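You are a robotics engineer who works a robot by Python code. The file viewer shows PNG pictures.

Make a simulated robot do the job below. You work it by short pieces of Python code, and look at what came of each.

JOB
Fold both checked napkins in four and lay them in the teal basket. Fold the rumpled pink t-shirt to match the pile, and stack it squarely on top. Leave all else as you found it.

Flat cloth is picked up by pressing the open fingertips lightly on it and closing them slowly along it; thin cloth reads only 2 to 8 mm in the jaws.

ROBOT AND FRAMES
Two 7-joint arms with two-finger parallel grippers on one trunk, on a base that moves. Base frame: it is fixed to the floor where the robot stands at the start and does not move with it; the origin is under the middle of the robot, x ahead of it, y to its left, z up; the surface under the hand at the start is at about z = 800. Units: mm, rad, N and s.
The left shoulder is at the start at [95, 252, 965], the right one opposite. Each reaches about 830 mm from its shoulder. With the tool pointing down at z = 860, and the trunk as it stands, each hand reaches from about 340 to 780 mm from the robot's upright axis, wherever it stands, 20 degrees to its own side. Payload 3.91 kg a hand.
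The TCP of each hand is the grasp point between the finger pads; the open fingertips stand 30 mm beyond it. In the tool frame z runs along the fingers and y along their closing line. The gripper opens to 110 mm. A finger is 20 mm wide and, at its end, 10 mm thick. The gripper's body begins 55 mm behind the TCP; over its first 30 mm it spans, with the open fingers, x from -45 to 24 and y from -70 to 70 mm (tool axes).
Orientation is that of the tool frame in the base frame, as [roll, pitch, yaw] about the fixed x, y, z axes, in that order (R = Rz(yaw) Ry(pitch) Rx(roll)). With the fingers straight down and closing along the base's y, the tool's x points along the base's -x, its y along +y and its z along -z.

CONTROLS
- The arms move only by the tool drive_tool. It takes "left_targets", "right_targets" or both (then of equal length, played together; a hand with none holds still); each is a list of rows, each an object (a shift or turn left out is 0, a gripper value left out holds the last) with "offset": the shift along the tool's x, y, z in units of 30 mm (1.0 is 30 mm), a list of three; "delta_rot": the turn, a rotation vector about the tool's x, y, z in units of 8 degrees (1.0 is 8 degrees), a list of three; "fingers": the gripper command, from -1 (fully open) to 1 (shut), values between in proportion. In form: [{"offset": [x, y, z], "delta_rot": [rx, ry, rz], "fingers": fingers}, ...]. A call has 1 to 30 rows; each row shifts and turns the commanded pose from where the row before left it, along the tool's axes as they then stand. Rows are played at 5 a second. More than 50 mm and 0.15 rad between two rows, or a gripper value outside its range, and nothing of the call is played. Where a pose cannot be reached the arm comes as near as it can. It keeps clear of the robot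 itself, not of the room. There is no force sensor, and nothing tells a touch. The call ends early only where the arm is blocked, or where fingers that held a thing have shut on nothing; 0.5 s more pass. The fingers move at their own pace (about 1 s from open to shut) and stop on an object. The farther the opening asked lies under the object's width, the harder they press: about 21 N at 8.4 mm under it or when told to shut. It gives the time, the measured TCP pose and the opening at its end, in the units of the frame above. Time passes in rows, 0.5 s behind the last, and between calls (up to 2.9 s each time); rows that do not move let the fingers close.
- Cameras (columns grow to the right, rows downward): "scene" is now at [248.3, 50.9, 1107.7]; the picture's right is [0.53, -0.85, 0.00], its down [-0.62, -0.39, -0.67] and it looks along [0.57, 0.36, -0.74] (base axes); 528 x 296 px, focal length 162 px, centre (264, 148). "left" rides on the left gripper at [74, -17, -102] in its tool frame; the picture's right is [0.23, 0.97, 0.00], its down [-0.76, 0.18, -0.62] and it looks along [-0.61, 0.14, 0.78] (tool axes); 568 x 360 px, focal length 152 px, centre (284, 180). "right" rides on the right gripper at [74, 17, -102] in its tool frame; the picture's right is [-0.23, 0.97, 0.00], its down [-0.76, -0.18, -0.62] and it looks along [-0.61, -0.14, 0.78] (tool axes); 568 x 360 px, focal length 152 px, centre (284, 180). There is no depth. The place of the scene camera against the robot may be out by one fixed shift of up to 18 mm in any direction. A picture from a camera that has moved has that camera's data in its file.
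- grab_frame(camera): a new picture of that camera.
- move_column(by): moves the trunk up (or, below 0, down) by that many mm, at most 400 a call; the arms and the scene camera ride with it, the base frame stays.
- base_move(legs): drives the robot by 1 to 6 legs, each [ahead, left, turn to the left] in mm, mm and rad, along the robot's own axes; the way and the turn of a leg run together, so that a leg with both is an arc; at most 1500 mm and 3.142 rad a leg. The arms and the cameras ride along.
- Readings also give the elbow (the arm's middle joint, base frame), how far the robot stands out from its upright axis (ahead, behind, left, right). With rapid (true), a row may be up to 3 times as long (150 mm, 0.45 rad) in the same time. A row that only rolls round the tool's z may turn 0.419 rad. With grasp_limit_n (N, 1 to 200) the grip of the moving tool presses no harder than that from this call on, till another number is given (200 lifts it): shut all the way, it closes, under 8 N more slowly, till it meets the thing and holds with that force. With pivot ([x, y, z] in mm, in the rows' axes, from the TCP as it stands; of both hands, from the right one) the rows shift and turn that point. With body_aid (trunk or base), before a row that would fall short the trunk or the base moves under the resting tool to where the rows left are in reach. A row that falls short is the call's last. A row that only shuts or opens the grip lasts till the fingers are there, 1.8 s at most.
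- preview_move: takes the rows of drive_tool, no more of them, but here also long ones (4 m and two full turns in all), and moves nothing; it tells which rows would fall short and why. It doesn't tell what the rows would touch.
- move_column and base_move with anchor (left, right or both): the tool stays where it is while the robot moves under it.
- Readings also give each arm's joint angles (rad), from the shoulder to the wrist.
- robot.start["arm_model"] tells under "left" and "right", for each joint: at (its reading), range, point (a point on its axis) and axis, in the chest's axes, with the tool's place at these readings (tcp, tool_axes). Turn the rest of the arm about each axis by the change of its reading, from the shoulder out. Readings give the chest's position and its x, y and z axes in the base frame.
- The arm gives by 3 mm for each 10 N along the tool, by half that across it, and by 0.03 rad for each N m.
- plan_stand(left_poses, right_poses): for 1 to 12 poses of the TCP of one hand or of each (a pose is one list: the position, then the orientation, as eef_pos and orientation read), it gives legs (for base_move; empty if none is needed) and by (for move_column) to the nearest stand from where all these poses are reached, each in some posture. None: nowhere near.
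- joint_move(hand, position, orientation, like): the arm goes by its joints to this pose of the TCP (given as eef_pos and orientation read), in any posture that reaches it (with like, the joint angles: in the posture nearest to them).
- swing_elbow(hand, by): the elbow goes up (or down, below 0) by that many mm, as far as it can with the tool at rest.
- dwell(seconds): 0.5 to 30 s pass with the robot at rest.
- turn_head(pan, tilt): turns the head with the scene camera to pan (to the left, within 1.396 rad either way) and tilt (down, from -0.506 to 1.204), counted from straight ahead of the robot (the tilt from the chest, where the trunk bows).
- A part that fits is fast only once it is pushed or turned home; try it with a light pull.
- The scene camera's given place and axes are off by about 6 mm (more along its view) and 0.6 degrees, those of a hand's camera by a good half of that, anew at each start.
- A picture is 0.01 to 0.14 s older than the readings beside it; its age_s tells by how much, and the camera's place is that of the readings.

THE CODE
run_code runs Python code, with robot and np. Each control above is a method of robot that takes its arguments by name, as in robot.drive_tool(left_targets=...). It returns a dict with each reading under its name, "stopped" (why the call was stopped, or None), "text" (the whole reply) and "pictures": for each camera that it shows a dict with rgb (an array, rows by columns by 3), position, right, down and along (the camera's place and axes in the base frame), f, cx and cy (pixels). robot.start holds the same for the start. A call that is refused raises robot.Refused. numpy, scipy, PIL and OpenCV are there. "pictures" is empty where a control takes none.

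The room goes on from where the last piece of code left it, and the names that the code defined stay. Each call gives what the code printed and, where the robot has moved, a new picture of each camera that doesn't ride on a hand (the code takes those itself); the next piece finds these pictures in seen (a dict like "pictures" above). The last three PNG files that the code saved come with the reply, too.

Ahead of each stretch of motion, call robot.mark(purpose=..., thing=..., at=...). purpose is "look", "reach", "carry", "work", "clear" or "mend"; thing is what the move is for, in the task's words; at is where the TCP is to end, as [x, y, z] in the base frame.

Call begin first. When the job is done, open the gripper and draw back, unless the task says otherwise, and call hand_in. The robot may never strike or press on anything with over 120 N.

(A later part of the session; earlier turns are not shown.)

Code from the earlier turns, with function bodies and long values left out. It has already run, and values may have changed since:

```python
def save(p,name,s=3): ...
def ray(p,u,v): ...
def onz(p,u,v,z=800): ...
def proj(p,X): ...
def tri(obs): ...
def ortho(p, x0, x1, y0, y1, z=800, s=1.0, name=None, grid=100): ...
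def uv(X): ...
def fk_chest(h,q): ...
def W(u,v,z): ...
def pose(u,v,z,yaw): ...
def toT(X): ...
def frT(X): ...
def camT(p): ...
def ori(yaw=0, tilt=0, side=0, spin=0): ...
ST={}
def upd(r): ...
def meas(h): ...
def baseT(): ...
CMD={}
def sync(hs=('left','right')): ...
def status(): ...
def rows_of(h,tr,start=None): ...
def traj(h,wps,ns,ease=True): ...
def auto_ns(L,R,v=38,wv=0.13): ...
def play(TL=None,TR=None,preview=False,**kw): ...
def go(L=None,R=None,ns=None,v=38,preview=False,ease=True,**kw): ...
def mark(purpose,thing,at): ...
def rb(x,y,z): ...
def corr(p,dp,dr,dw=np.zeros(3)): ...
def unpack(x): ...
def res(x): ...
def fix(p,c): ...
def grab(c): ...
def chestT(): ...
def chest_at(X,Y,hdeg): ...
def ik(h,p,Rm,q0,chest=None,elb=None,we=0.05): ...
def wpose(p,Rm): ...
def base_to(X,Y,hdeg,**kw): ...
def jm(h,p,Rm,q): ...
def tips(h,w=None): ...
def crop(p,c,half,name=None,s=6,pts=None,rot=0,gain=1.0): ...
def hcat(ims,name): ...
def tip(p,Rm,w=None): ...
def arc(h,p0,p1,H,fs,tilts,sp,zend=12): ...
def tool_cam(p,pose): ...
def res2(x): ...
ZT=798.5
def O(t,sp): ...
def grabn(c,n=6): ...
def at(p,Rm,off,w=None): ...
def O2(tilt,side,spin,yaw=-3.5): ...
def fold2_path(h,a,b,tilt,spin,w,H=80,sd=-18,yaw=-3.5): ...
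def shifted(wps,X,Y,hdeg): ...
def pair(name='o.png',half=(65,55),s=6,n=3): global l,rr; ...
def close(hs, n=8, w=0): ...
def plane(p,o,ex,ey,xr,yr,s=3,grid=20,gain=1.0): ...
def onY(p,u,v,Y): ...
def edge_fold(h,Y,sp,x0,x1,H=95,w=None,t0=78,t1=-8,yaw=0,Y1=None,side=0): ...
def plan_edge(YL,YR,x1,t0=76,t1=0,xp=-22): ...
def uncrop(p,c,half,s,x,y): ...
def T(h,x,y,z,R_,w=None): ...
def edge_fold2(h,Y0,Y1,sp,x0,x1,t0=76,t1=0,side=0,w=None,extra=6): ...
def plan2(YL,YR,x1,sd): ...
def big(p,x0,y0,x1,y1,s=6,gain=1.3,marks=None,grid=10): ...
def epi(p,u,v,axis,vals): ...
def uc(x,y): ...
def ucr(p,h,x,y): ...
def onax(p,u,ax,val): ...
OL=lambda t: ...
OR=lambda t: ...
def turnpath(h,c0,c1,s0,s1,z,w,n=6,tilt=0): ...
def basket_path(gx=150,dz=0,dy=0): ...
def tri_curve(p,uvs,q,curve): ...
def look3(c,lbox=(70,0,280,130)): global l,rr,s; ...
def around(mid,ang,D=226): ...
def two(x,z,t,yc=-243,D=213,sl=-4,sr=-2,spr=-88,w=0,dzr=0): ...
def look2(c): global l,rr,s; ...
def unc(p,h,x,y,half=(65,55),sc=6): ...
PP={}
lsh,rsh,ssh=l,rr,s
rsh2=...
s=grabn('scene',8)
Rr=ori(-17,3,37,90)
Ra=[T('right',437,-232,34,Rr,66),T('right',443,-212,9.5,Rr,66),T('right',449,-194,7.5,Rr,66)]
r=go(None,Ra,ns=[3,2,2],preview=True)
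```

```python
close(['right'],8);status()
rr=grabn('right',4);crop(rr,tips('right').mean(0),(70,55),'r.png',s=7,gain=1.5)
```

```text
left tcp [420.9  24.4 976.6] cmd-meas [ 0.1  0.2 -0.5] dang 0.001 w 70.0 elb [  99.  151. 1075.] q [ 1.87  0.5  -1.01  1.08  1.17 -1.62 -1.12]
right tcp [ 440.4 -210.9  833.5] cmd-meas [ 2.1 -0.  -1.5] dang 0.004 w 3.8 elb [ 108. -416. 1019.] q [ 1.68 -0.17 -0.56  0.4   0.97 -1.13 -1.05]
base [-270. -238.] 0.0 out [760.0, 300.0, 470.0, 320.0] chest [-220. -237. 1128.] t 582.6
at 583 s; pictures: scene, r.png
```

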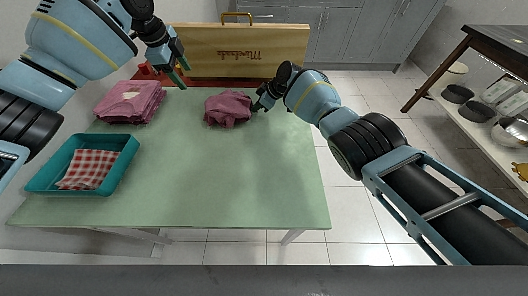

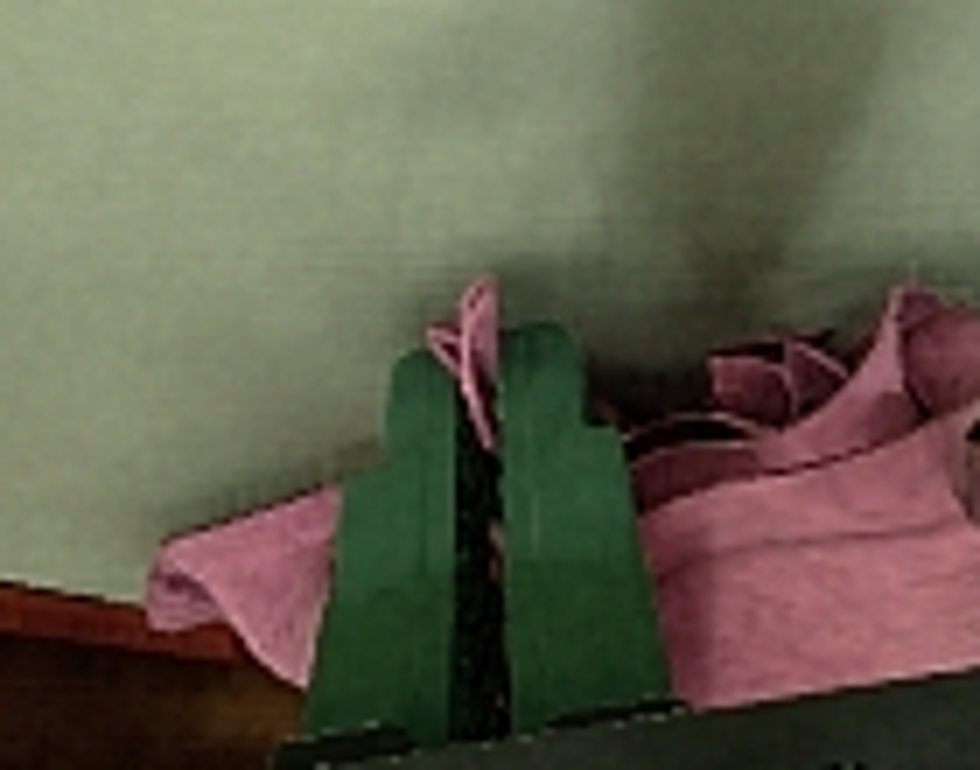

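```python
Ra=[T('right',420,-205,110,ori(-8,14,22,82),0),T('right',375,-200,340,ori(8,45,5,45),0),T('right',330,-200,610,ori(22,84,0,0),0)]
La=[T('left',400,30,180,ori(-8,24,-6,-85),70),T('left',310,20,250,ori(-30,52,-3,-45),70),T('left',240,-20,320,ori(-52,76,0,0),70)]
r=go(La,Ra,ns=[4,9,10],preview=True)
if 'every row' in r['text']:
    mark('work','rumpled pink t-shirt',Ra[-1][0])
    go(La[:1],Ra[:1],ns=[4]);print(ST['right_grip_width'])
    go(La[1:],Ra[1:],ns=[9,10]);r=upd(robot.turn_head(pan=0.0,tilt=0.0));status()
```

```text
PREVIEW every row is in reach
3.8
left tcp [ 221.9    2.9 1125.1] cmd-meas [ 0.2 -0.  -0.4] dang 0.004 w 70.0 elb [-104.  323. 1031.] q [ 1.13  1.2  -0.29  2.21  1.7  -0.73 -0.15]
right tcp [ 300.4 -210.9 1415. ] cmd-meas [ 1.9 -0.3 -1. ] dang 0.005 w 3.6 elb [ 122. -419. 1158.] q [ 2.1  -0.17 -0.45  1.55  0.25 -1.58  0.45]
base [-270. -238.] 0.0 out [600.0, 300.0, 640.0, 320.0] chest [-220. -237. 1128.] t 590.0
at 590 s; pictures: scene
```

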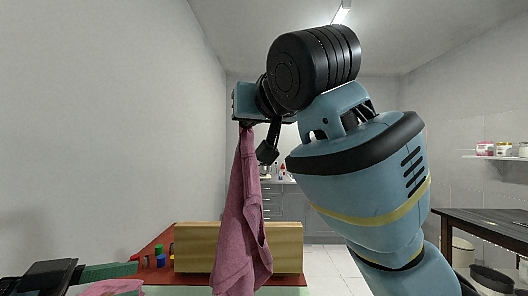

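```python
l=grabn('left',6);rr=grabn('right',6);s=grabn('scene',6)
save(l,'l.png',2);save(rr,'r.png',2);big(s,170,0,340,260,s=4,gain=1.1,grid=20).save('s.png')
```

```text
at 590 s; pictures: l.png, r.png, s.png
```

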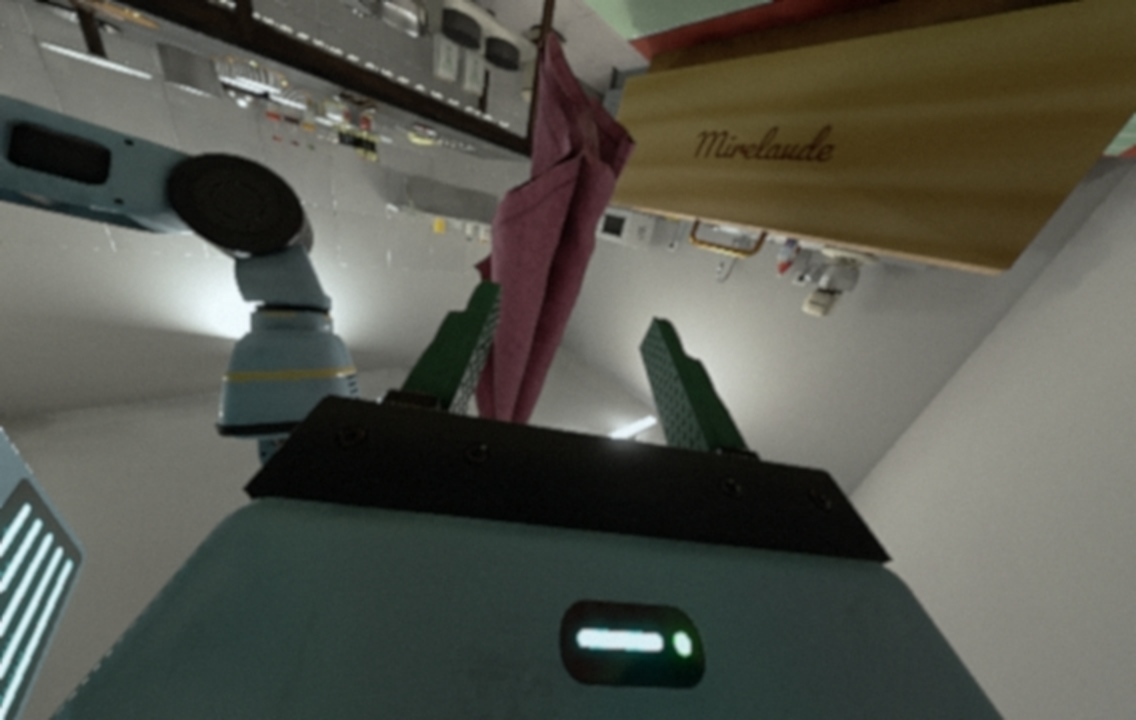

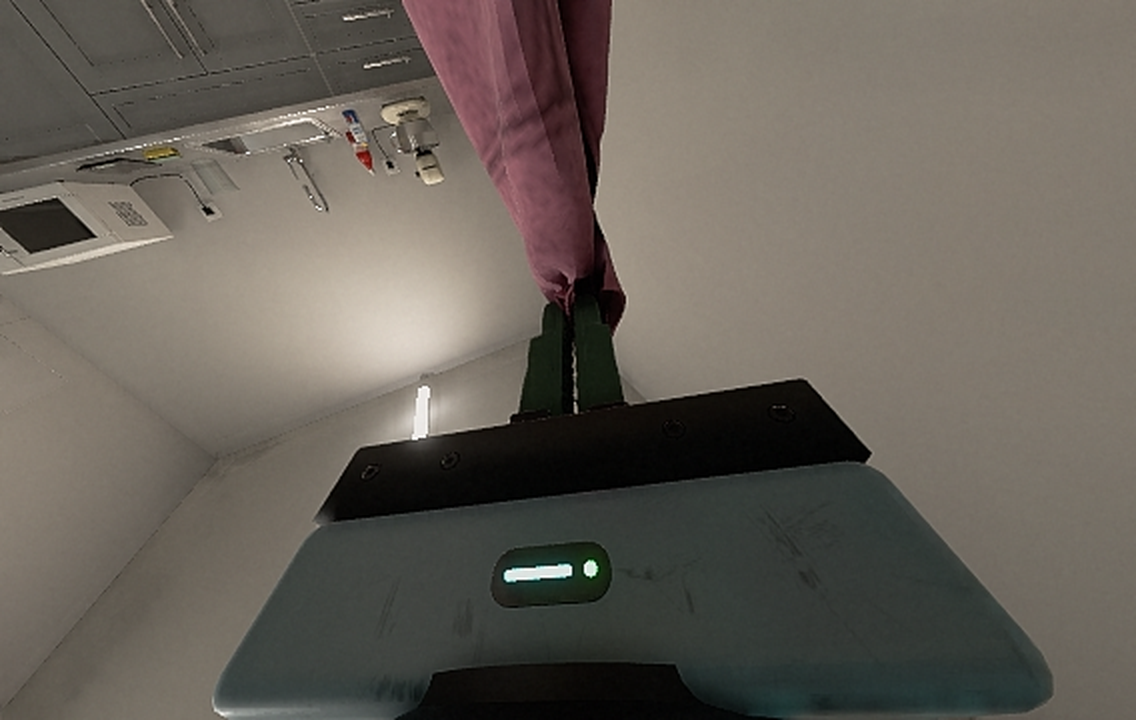

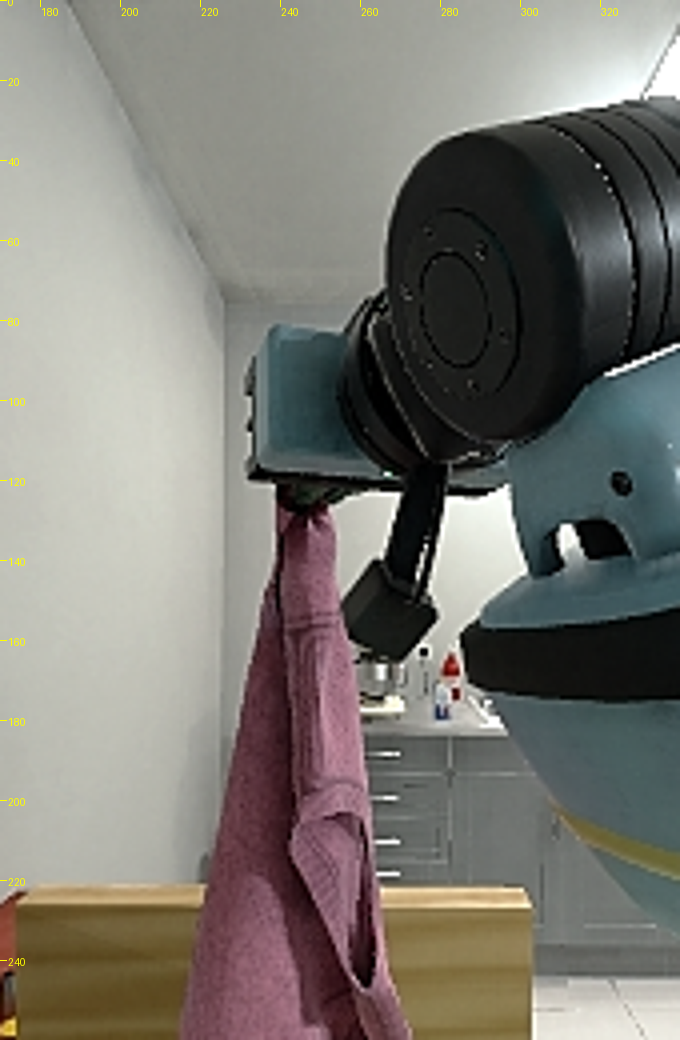

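```python
mark('look','rumpled pink t-shirt',meas('right')[0])
r=upd(robot.turn_head(pan=0.0,tilt=0.5))
s=grabn('scene',10);l=grabn('left',10)
hcat([big(s,195,20,305,270,s=5,gain=1.25,grid=10),big(l,220,0,335,220,s=5,gain=1.9).rotate(180)],'s.png')
print(s['position'],s['along'])
s1,l1=s,l
```

```text
[ -39.59616587 -237.38651065 1299.67227879] [ 0.87932519 -0.00293398 -0.47620564]
at 592 s; pictures: scene, s.png
```

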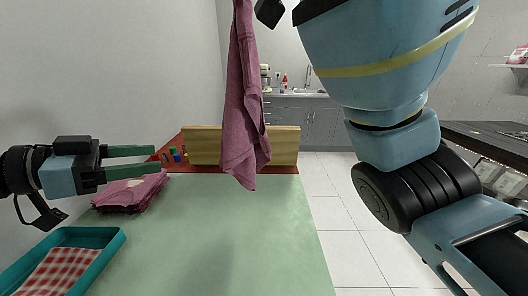

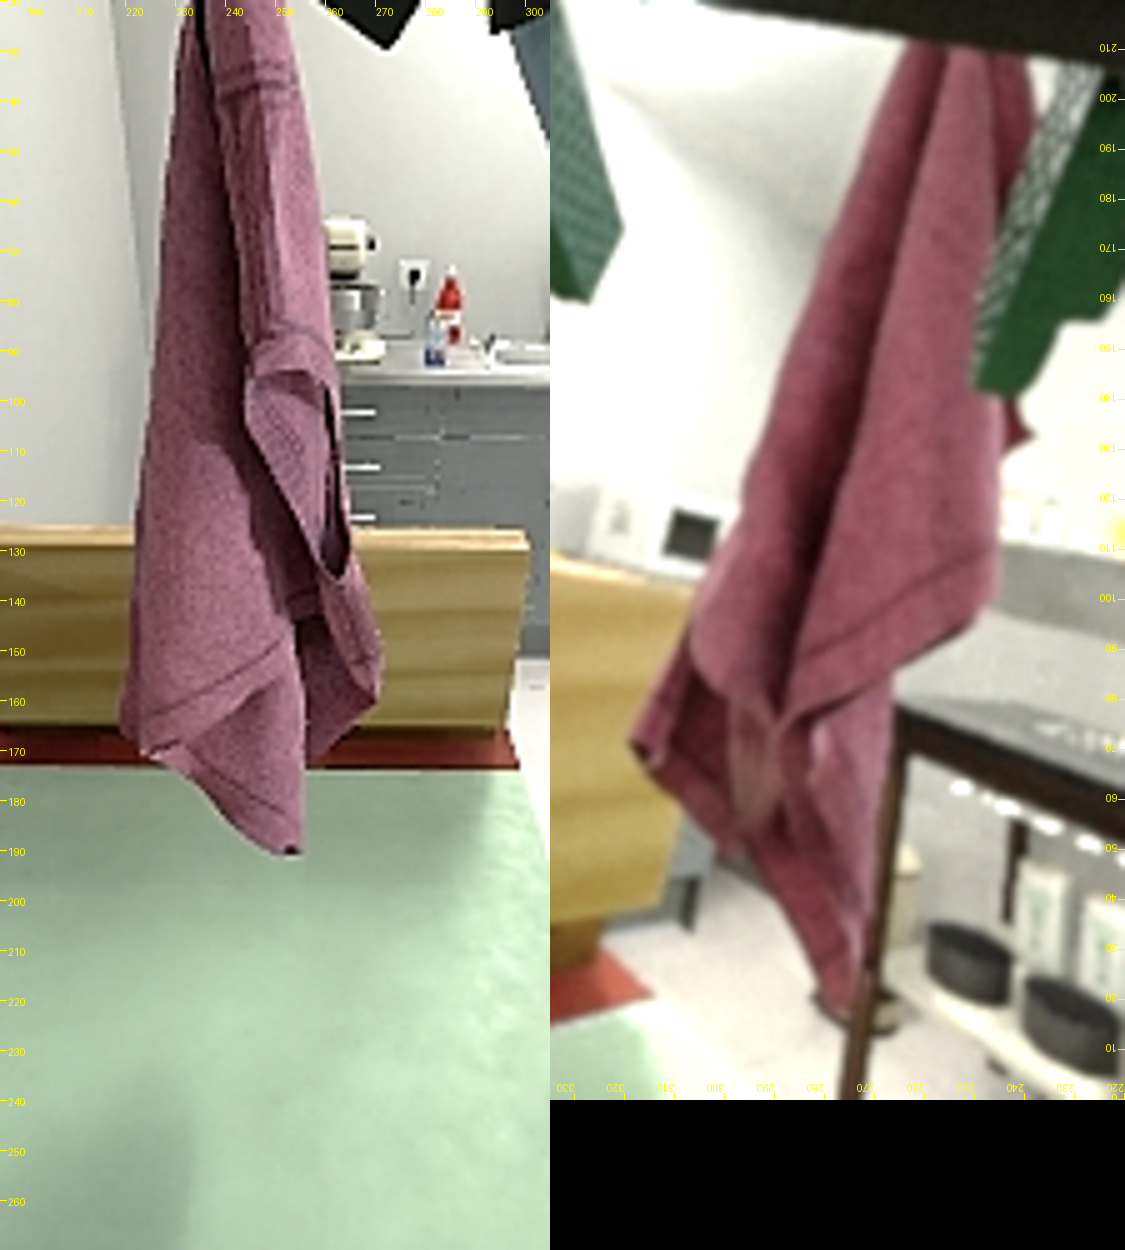

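```python
def onx(p,u,v,x):
    o,d=ray(p,u,v);return o+d*(x-o[0])/d[0]
for nm,obs in [('low',[(s,253,190.5),(l,274,14.5)]),('collarbot',[(s,262,135.5),(l,238,133)]),('collarmid',[(s,244,101),(l,238,133)]),('hemcorner',[(s,254,152),(l,246,99)]),('hemfold',[(s,224,170),(l,290,74)]),('hemfar',[(s,219,165),(l,318,70)])]:
    X,e=tri(obs);print(nm,(X-[0,0,ZT]).round(1),e)
for nm,uv in [('armhole',(247,37)),('collartop',(255,88)),('collarbot',(262,135)),('sh2',(271,153)),('sl2',(256,172))]:
    print(nm,[(onx(s,*uv,x)-[0,0,ZT]).round() for x in(290,320,350)])
big(l,215,0,335,215,s=6,gain=1.9,marks=epi(s,262,135.5,0,[260,290,320,350])+epi(s,271,153,0,[260,290,320,350])).save('l.png')
big(s,210,75,285,200,s=10,gain=1.35,grid=5).save('s.png')
```

```text
low [ 328.2 -207.1  146.5] [array([0.2, 2.5]), array([1.9, 5.9])]
collarbot [ 296.7 -235.3  346.5] [array([0.7, 1.9]), array([0.9, 2.1])]
collarmid [ 295.2 -208.8  382.9] [array([ 6.5, 21.3]), array([ 4.2, 22.1])]
hemcorner [ 303.9 -217.4  286.7] [array([1.4, 6. ]), array([3.4, 8.3])]
hemfold [ 320.3 -130.6  230.5] [array([0.4, 1.9]), array([1.2, 4. ])]
hemfar [ 356.7 -107.4  217.9] [array([0.7, 2.9]), array([1.3, 6.5])]
armhole [array([ 290., -208.,  535.]), array([ 320., -205.,  538.]), array([ 350., -203.,  542.])]
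collartop [array([ 290., -220.,  454.]), array([ 320., -218.,  450.]), array([ 350., -217.,  445.])]
collarbot [array([ 290., -234.,  355.]), array([ 320., -233.,  342.]), array([ 350., -233.,  329.])]
sh2 [array([ 290., -255.,  309.]), array([ 320., -257.,  292.]), array([ 350., -258.,  275.])]
sl2 [array([ 290., -219.,  254.]), array([ 320., -217.,  231.]), array([ 350., -216.,  209.])]
at 592 s; pictures: l.png, s.png
```

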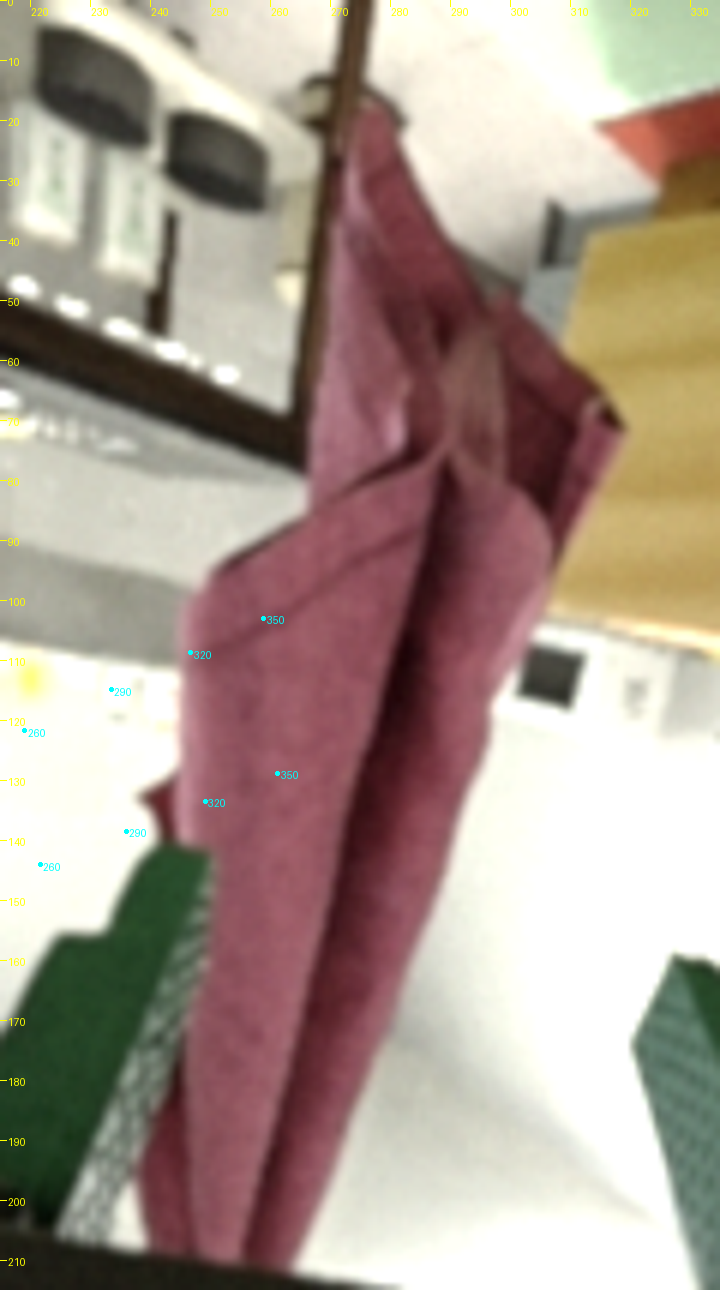

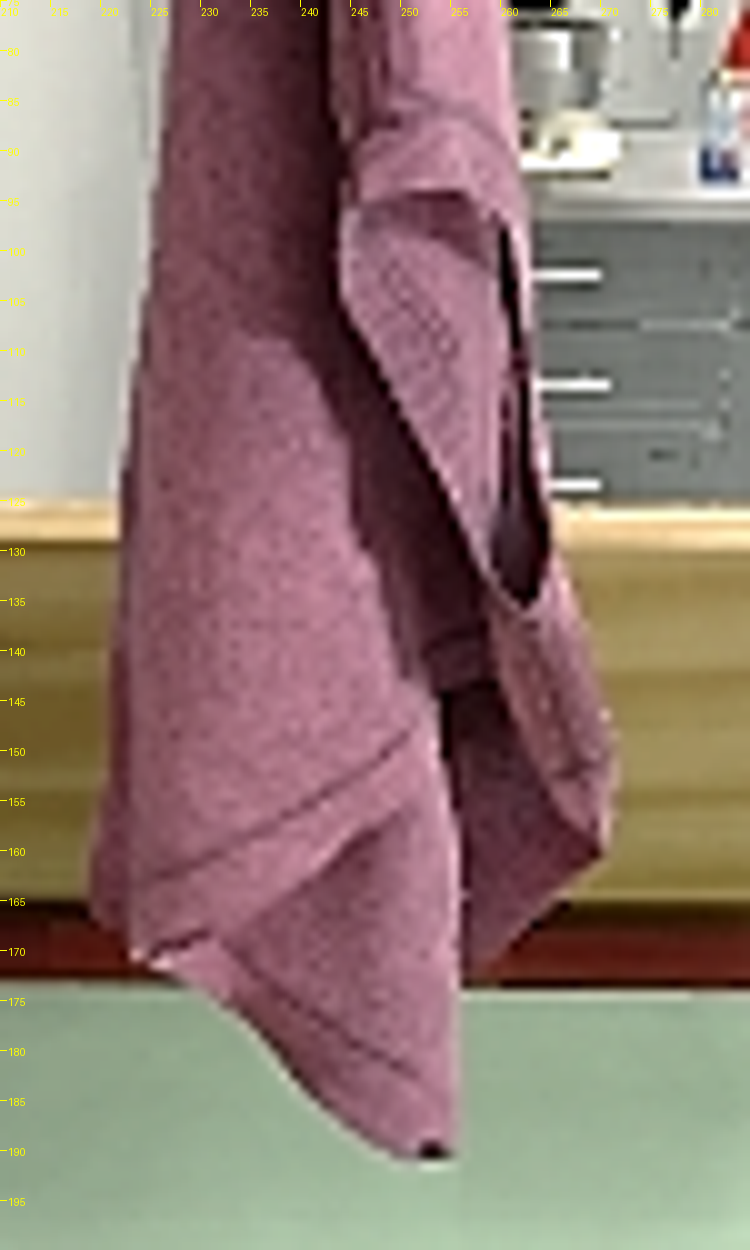

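```python
La=[T('left',255,-95,275,ori(-42,82,0,0),60),T('left',262,-178,228,ori(-26,92,0,0),50)]
r=go(La,None,ns=[4,4],preview=True)
if 'every row' in r['text']:
    mark('reach','rumpled pink t-shirt',La[-1][0])
    go(La,None,ns=[4,4]);status()
    l=grabn('left',10);s=grabn('scene',8);l2,s2=l,s
    big(l,190,20,380,215,s=6,gain=2.0).save('l.png')
```

```text
PREVIEW every row is in reach
left tcp [ 234.4 -165.7 1024.2] cmd-meas [0.7 0.9 0.2] dang 0.005 w 50.0 elb [-78. 110. 823.] q [ 0.82  0.34 -0.61  2.35 -0.11 -0.88  0.52]
right tcp [ 300.5 -210.6 1415. ] cmd-meas [ 1.9 -0.6 -1. ] dang 0.005 w 3.6 elb [ 122. -419. 1158.] q [ 2.1  -0.17 -0.45  1.55  0.25 -1.58  0.45]
base [-270. -238.] 0.0 out [600.0, 300.0, 420.0, 320.0] chest [-220. -236. 1128.] t 593.7
at 594 s; pictures: scene, l.png
```

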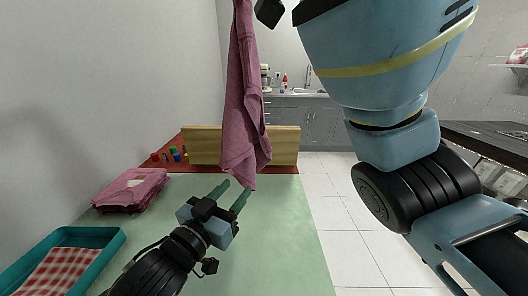

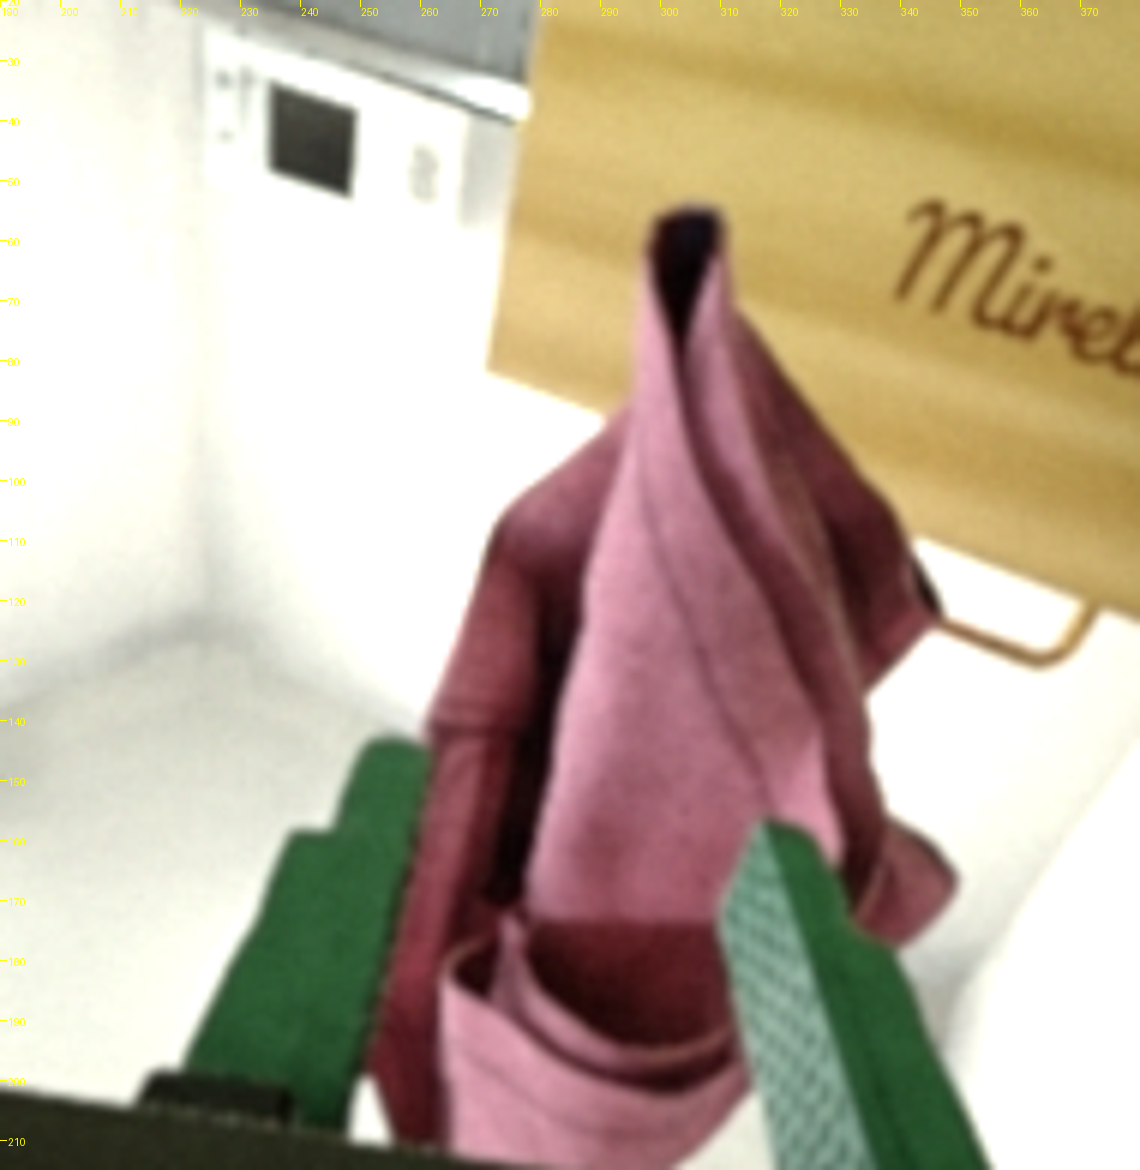

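```python
big(l2,245,155,325,212,s=14,gain=2.3,grid=5).save('l.png')
mk=[(a,'a%d'%b) for a,b in epi(l2,264,182,0,[270,290,310,330])]+[(a,'b%d'%b) for a,b in epi(l2,275,173,0,[290,310,330,350,370])]
big(s2,235,120,280,175,s=16,gain=1.6,grid=5,marks=mk).save('s.png')
for nm,obs in [('low',[(l1,275,16),(l2,304,55)]),('end',[(l1,247,98),(l2,263.5,183)]),('armhole2',[(s2,268,152),(l2,268,141)])]:
    X,e=tri(obs);print(nm,(X-[0,0,ZT]).round(1),e)
print([(m[1],(m[0]-[0,0,ZT]).round()) for m in mk])
```

```text
low [ 324.8 -209.4  145.1] [array([-1.4,  2.4]), array([ 2.9, -3.2])]
end [ 278.7 -200.   276.9] [array([-4.7,  1.9]), array([ 5.6, -4.1])]
armhole2 [ 358.2 -250.6  272.7] [array([0.1, 0.1]), array([0.2, 0.1])]
[('a270', array([ 270., -202.,  278.])), ('a290', array([ 290., -212.,  298.])), ('a310', array([ 310., -221.,  318.])), ('a330', array([ 330., -230.,  338.])), ('b290', array([ 290., -198.,  273.])), ('b310', array([ 310., -206.,  290.])), ('b330', array([ 330., -214.,  306.])), ('b350', array([ 350., -221.,  323.])), ('b370', array([ 370., -229.,  340.]))]
at 594 s; pictures: l.png, s.png
```

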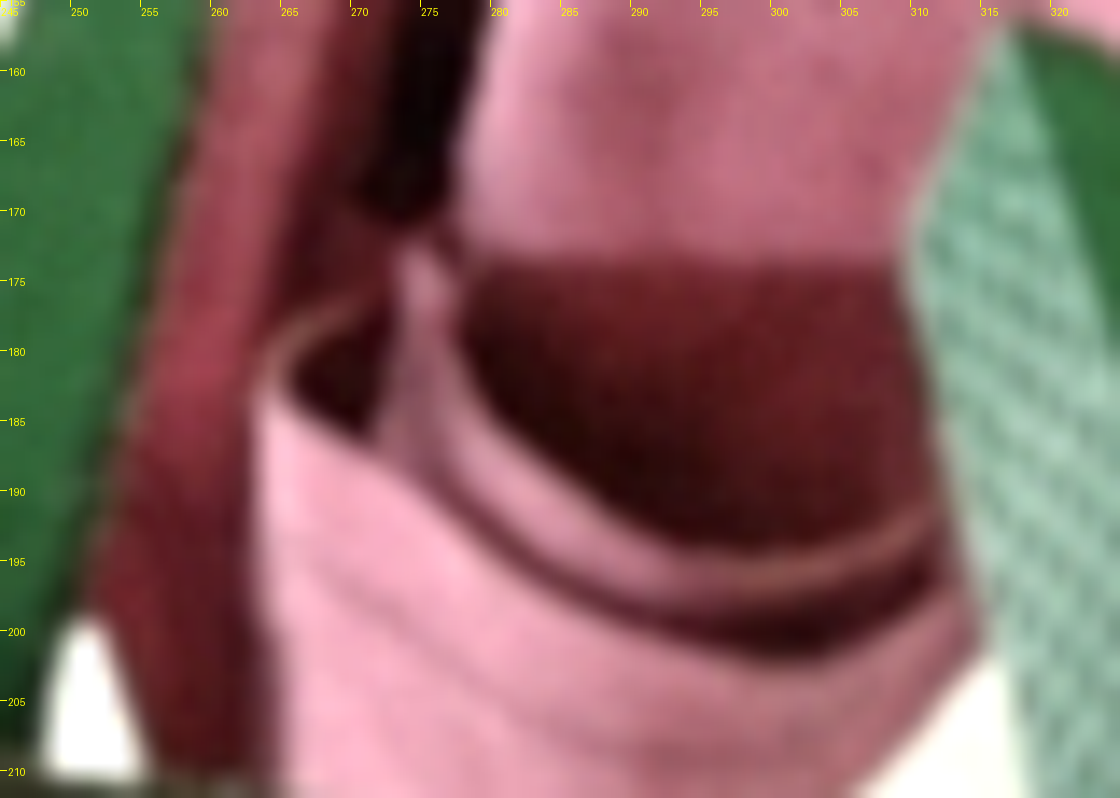

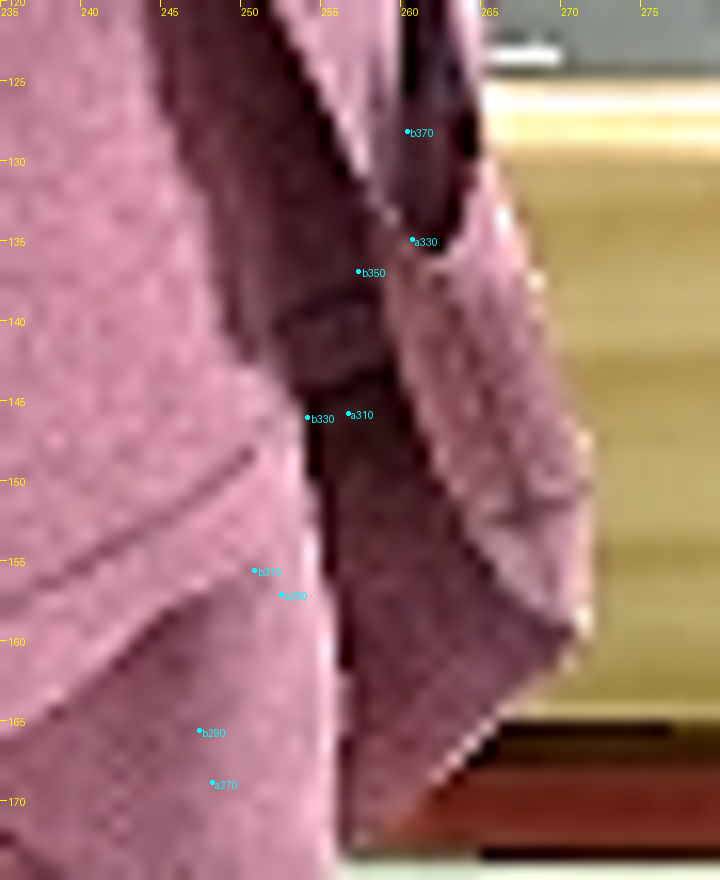

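```python
La=[T('left',235,-160,330,ori(-26,90,0,-75),50),T('left',240,-172,430,ori(-25,90,0,-145),48),T('left',252,-188,466,ori(-24,90,0,-180),46)]
r=go(La,None,ns=[9,9,5],preview=True)
q=np.array(ST['left_joint angles'])
for w_ in La:
    q,e,el=ik('left',w_[0],w_[1],q);print(w_[0].round(),round(e,1),el.round(),q.round(2))
if 'every row' in r['text']:
    mark('reach','rumpled pink t-shirt',La[-1][0])
    go(La,None,ns=[9,9,5]);status()
    l=grabn('left',8);s=grabn('scene',8);rr=grabn('right',8)
    hcat([big(l,225,60,345,215,s=6,gain=1.9),big(s,215,10,290,140,s=7,gain=1.3)],'o.png');save(rr,'r.png',2)
```

```text
PREVIEW left hand would fall short: row 9 (row 9: joint 4 at its end (1 is at the shoulder); short by 9.0 mm and 0.105 rad; another posture of the arm reaches the last pose; with body_aid the robot looks for a place from which the rows are in reach)
[ 208. -147. 1127.] 5.6 [ 33. 204. 975.] [ 1.45  0.67 -0.89  2.5   0.11 -1.24 -0.3 ]
[ 213. -159. 1227.] 0.0 [  67.  212. 1127.] [ 2.05  0.71 -1.11  2.42  0.41 -1.33 -1.27]
[ 225. -176. 1263.] 0.0 [  66.  201. 1189.] [ 2.29  0.67 -1.26  2.31  0.5  -1.3  -1.78]
at 594 s; pictures: scene
```

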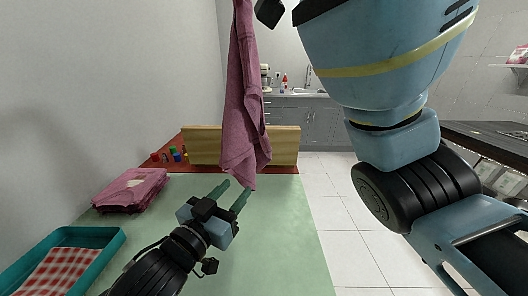

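```python
La=[T('left',254,-175,330,ori(-27,84,0,-75),46),T('left',254,-182,430,ori(-25,86,0,-145),46),T('left',256,-190,466,ori(-24,90,0,-180),46)]
r=go(La,None,ns=[10,9,5],preview=True)
if 'every row' in r['text']:
    mark('reach','rumpled pink t-shirt',La[-1][0])
    go(La,None,ns=[10,9,5]);status()
    l=grabn('left',8);s=grabn('scene',8);rr=grabn('right',8)
    hcat([big(l,225,60,345,215,s=6,gain=1.9),big(s,215,10,290,140,s=7,gain=1.3)],'o.png');save(rr,'r.png',2)
```

```text
PREVIEW every row is in reach
left tcp [ 228.6 -178.4 1263.5] cmd-meas [ 0.   0.6 -0.1] dang 0.004 w 47.0 elb [  62.  200. 1200.] q [ 2.34  0.67 -1.31  2.3   0.5  -1.27 -1.75]
right tcp [ 300.6 -210.6 1414.8] cmd-meas [ 1.8 -0.6 -0.8] dang 0.005 w 3.6 elb [ 122. -419. 1158.] q [ 2.1  -0.17 -0.45  1.55  0.25 -1.58  0.45]
base [-270. -238.] 0.0 out [600.0, 300.0, 510.0, 320.0] chest [-220. -237. 1128.] t 599.2
at 599 s; pictures: scene, o.png, r.png
```

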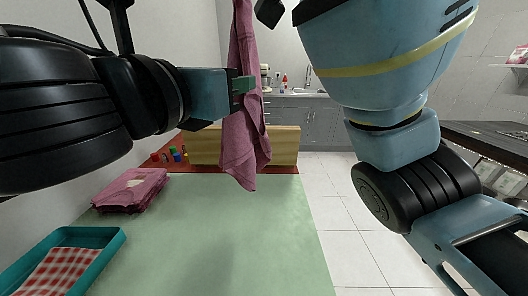

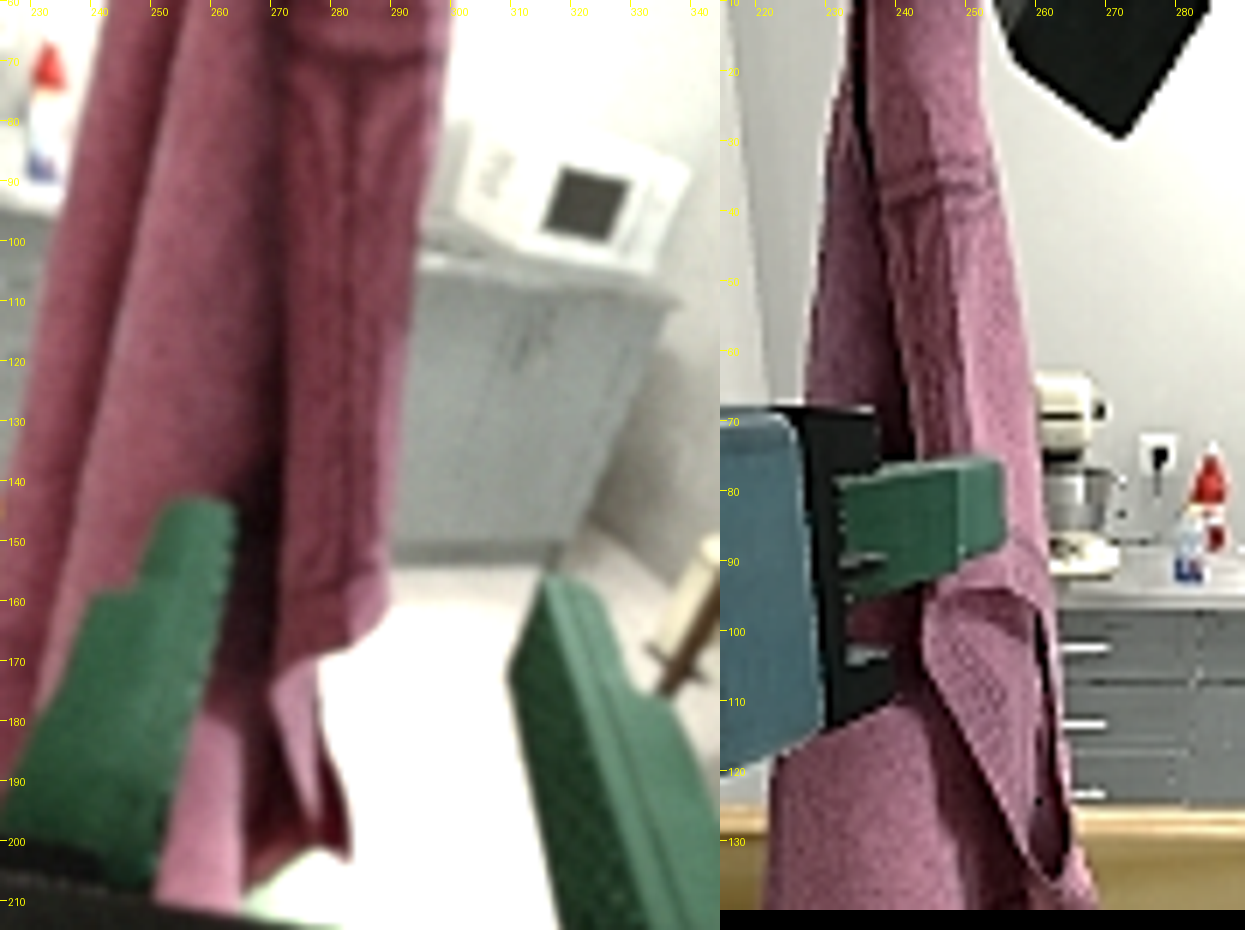

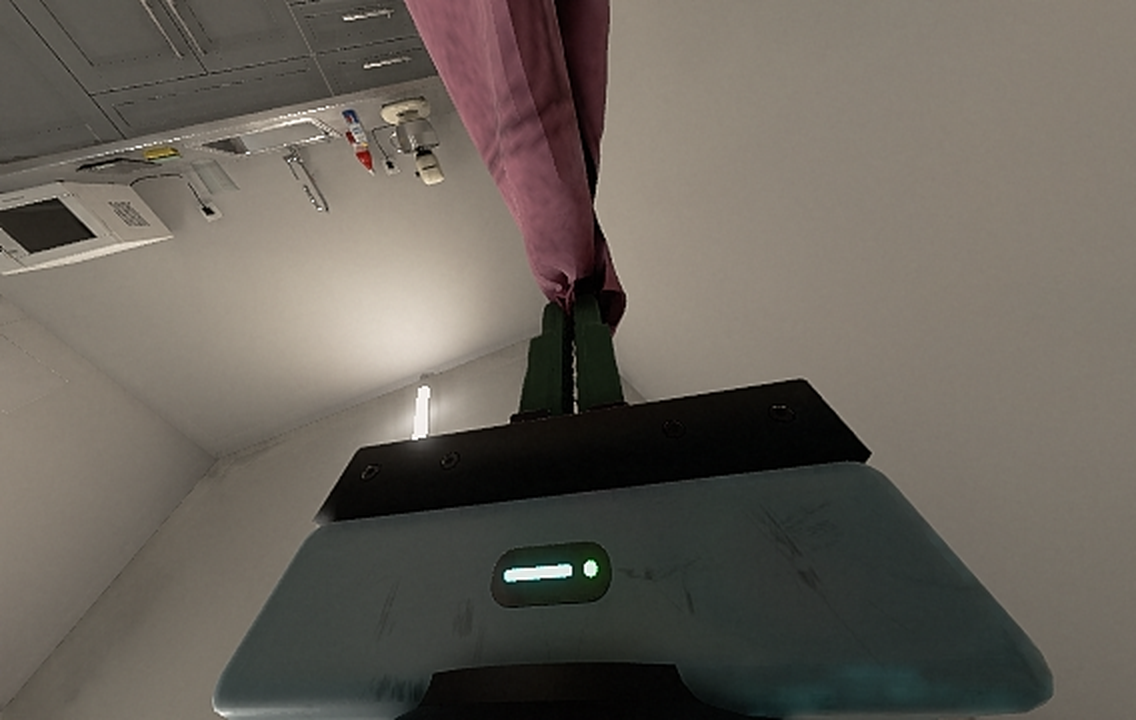

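```python
for nm,obs in [('armhole',[(l,284,70.5),(s,243.5,38)]),('collarseam',[(l,281,157),(s1,248,87)]),('collaredge',[(l,279,168.5),(s1,247.5,94.7)]),('collarlow',[(l,283,203),(s1,262,135.5)])]:
    X,e=tri(obs);PP[nm]=X;p,Rm=meas('left');print(nm,(X-[0,0,ZT]).round(1),e,'tool',(Rm.T@(X-p)).round(1))
print(np.linalg.norm(PP['armhole']-PP['collarseam']),np.linalg.norm(PP['collaredge']-PP['collarseam']))
d=np.linalg.norm(PP['collarseam']-l['position']);print('ridge width',17.5*d/152)
l3=l
```

```text
armhole [ 314.7 -198.2  532.5] [array([ 1.9, -4.3]), array([-0.5,  2.4])] tool [ 67.8 -17.1  86.4]
collarseam [ 285.7 -203.6  451.9] [array([ 3. , -3.5]), array([-1.7,  2.4])] tool [-12.9  -0.3  62.4]
collaredge [ 280.7 -202.1  438.7] [array([ 3.1, -3.5]), array([-1.9,  2.3])] tool [-26.1   0.4  57.4]
collarlow [ 293.2 -231.9  350.8] [array([ 1. , -1.1]), array([-0.8,  0.8])] tool [-113.8   22.6   81.3]
85.81684849918213 14.167878480506584
ridge width 21.15208747131117
at 599 s; pictures: none, as the robot has not moved
```

```python
p,Rm,_=CMD['left']
go([(p+Rm@[-1,-1,30],None,38),(p+Rm@[-1,-1,57],None,34)],None,ns=[3,3]);
l=grabn('left',4);I0=big(l,225,90,345,215,s=6,gain=1.9);s=grabn('scene',4)
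hcat([I0,big(s,215,10,290,140,s=6,gain=1.3)],'o.png');status()
```

```text
left tcp [ 280.8 -201.3 1262.3] cmd-meas [0.3 1.2 0.1] dang 0.004 w 35.0 elb [  80.  175. 1193.] q [ 2.3   0.58 -1.35  2.1   0.44 -1.17 -1.79]
right tcp [ 300.6 -210.8 1414.9] cmd-meas [ 1.8 -0.3 -0.9] dang 0.005 w 3.6 elb [ 122. -419. 1158.] q [ 2.1  -0.17 -0.45  1.55  0.25 -1.58  0.45]
base [-270. -238.] 0.0 out [600.0, 300.0, 480.0, 320.0] chest [-220. -237. 1128.] t 600.9
at 602 s; pictures: scene, o.png
```

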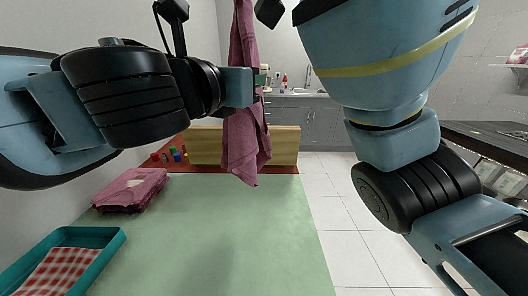

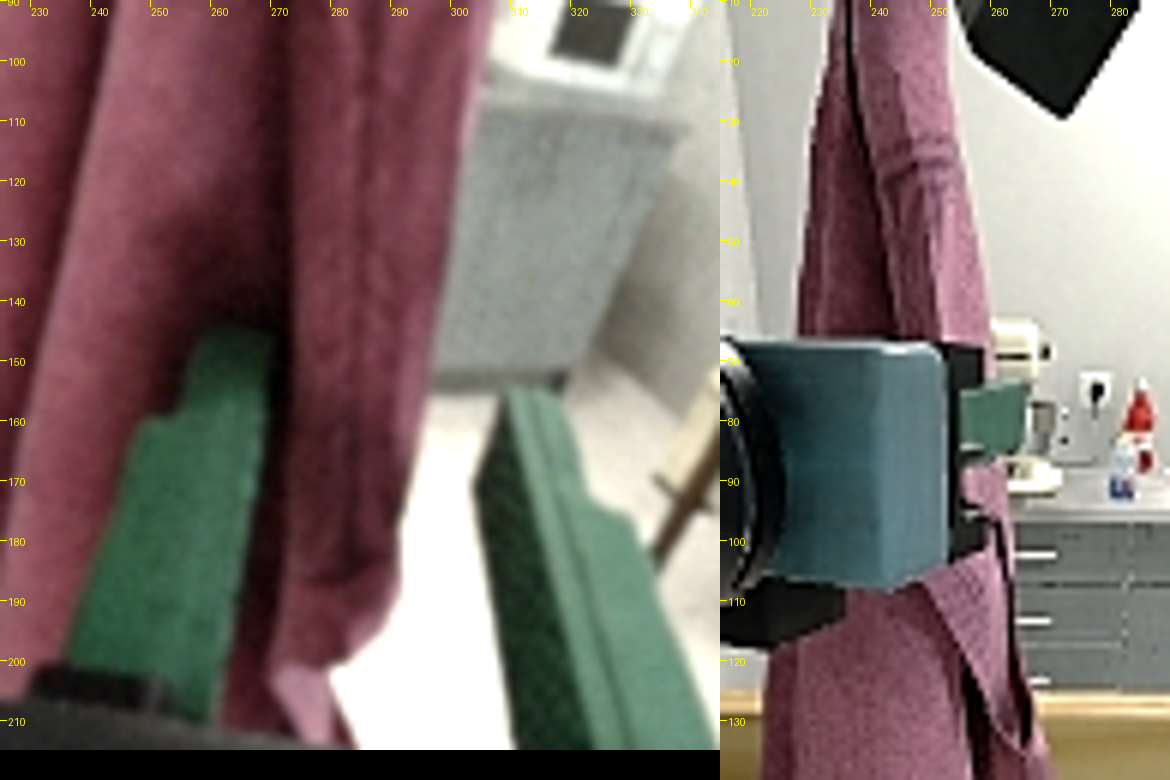

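```python
close(['left'],5);status()
l=grabn('left',4);I0=big(l,225,90,345,215,s=6,gain=1.9);s=grabn('scene',4)
hcat([I0,big(s,215,10,290,140,s=6,gain=1.3)],'o.png')
```

```text
left tcp [ 281.2 -200.6 1262.3] cmd-meas [-0.1  0.6 -0.2] dang 0.003 w 2.5 elb [  80.  176. 1193.] q [ 2.3   0.59 -1.35  2.1   0.44 -1.16 -1.79]
right tcp [ 300.6 -210.8 1414.8] cmd-meas [ 1.8 -0.3 -0.8] dang 0.005 w 3.6 elb [ 122. -419. 1158.] q [ 2.1  -0.17 -0.45  1.55  0.25 -1.58  0.45]
base [-270. -238.] 0.0 out [600.0, 300.0, 480.0, 320.0] chest [-220. -237. 1128.] t 604.5
at 605 s; pictures: scene, o.png
```

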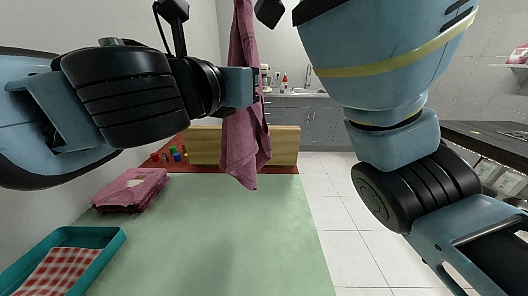

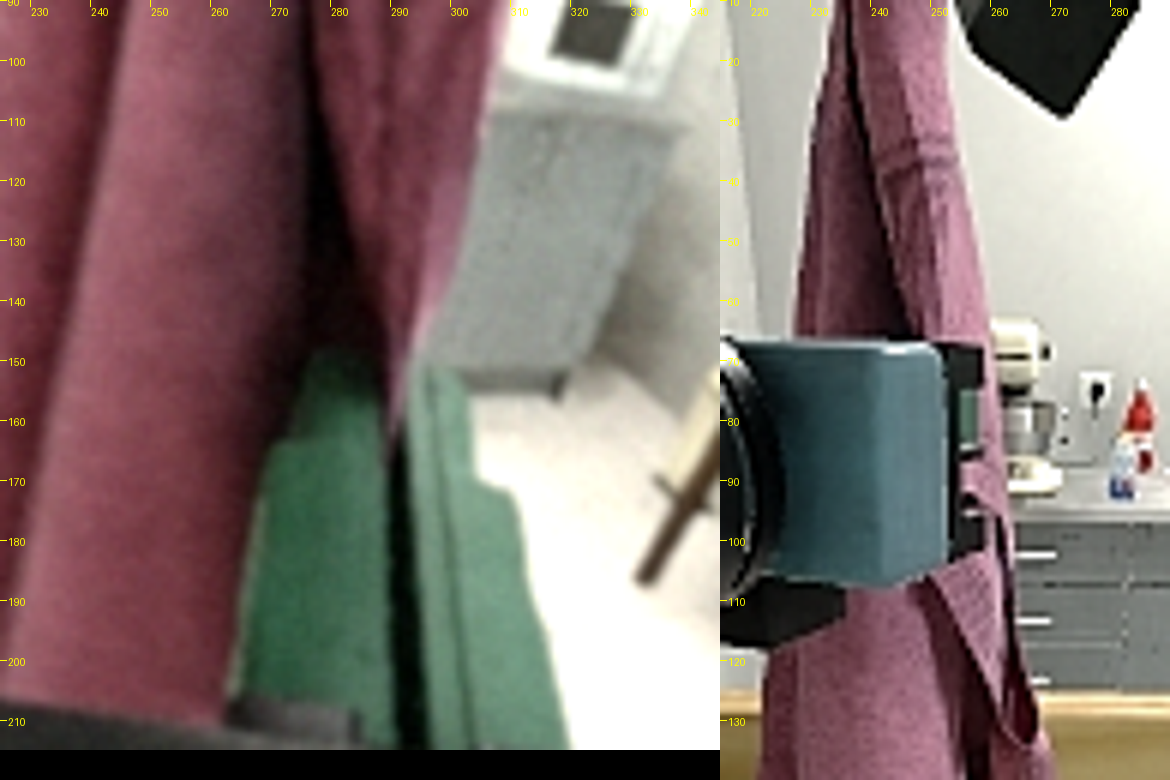

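```python
La=[T('left',316,-222,484,ori(-20,82,0,-158),0),T('left',320,-222,490,ori(-18,78,0,-150),0),(None,),(None,),(None,)]
Ra=[T('right',330,-192,600,ori(22,84,0,0),0),T('right',328,-196,600,ori(22,84,0,0),40),T('right',282,-300,590,ori(24,86,0,0),46),T('right',262,-345,460,ori(28,88,0,0),46),T('right',262,-290,352,ori(30,92,0,0),46)]
ns=[4,3,4,5,4]
r=go(La,Ra,ns=ns,preview=True)
if 'every row' in r['text']:
    mark('reach','rumpled pink t-shirt',Ra[-1][0])
    go(La,Ra,ns=ns);status()
```

```text
PREVIEW every row is in reach
left tcp [ 291.6 -214.1 1294.1] cmd-meas [ 0.4  1.1 -0.5] dang 0.004 w 2.5 elb [  97.  126. 1213.] q [ 2.34  0.42 -1.19  1.9   0.72 -1.39 -1.47]
right tcp [ 233.5 -304.1 1152.8] cmd-meas [ 2.5 -0.9 -0.9] dang 0.007 w 46.3 elb [  14. -514.  865.] q [ 1.12  0.12 -0.42  2.41  0.22 -1.28  0.28]
base [-270. -238.] 0.0 out [590.0, 300.0, 430.0, 350.0] chest [-220. -237. 1128.] t 610.2
at 610 s; pictures: scene
```

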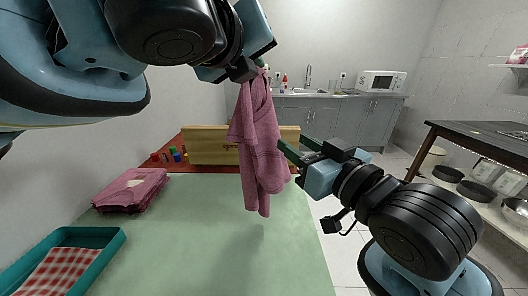

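```python
l=grabn('left',6);s=grabn('scene',6);rr=grabn('right',8)
hcat([big(rr,215,40,365,215,s=5,gain=1.5).rotate(180),big(s,205,50,305,210,s=6,gain=1.3)],'o.png');save(l,'l.png',2)
```

```text
at 612 s; pictures: o.png, l.png
```

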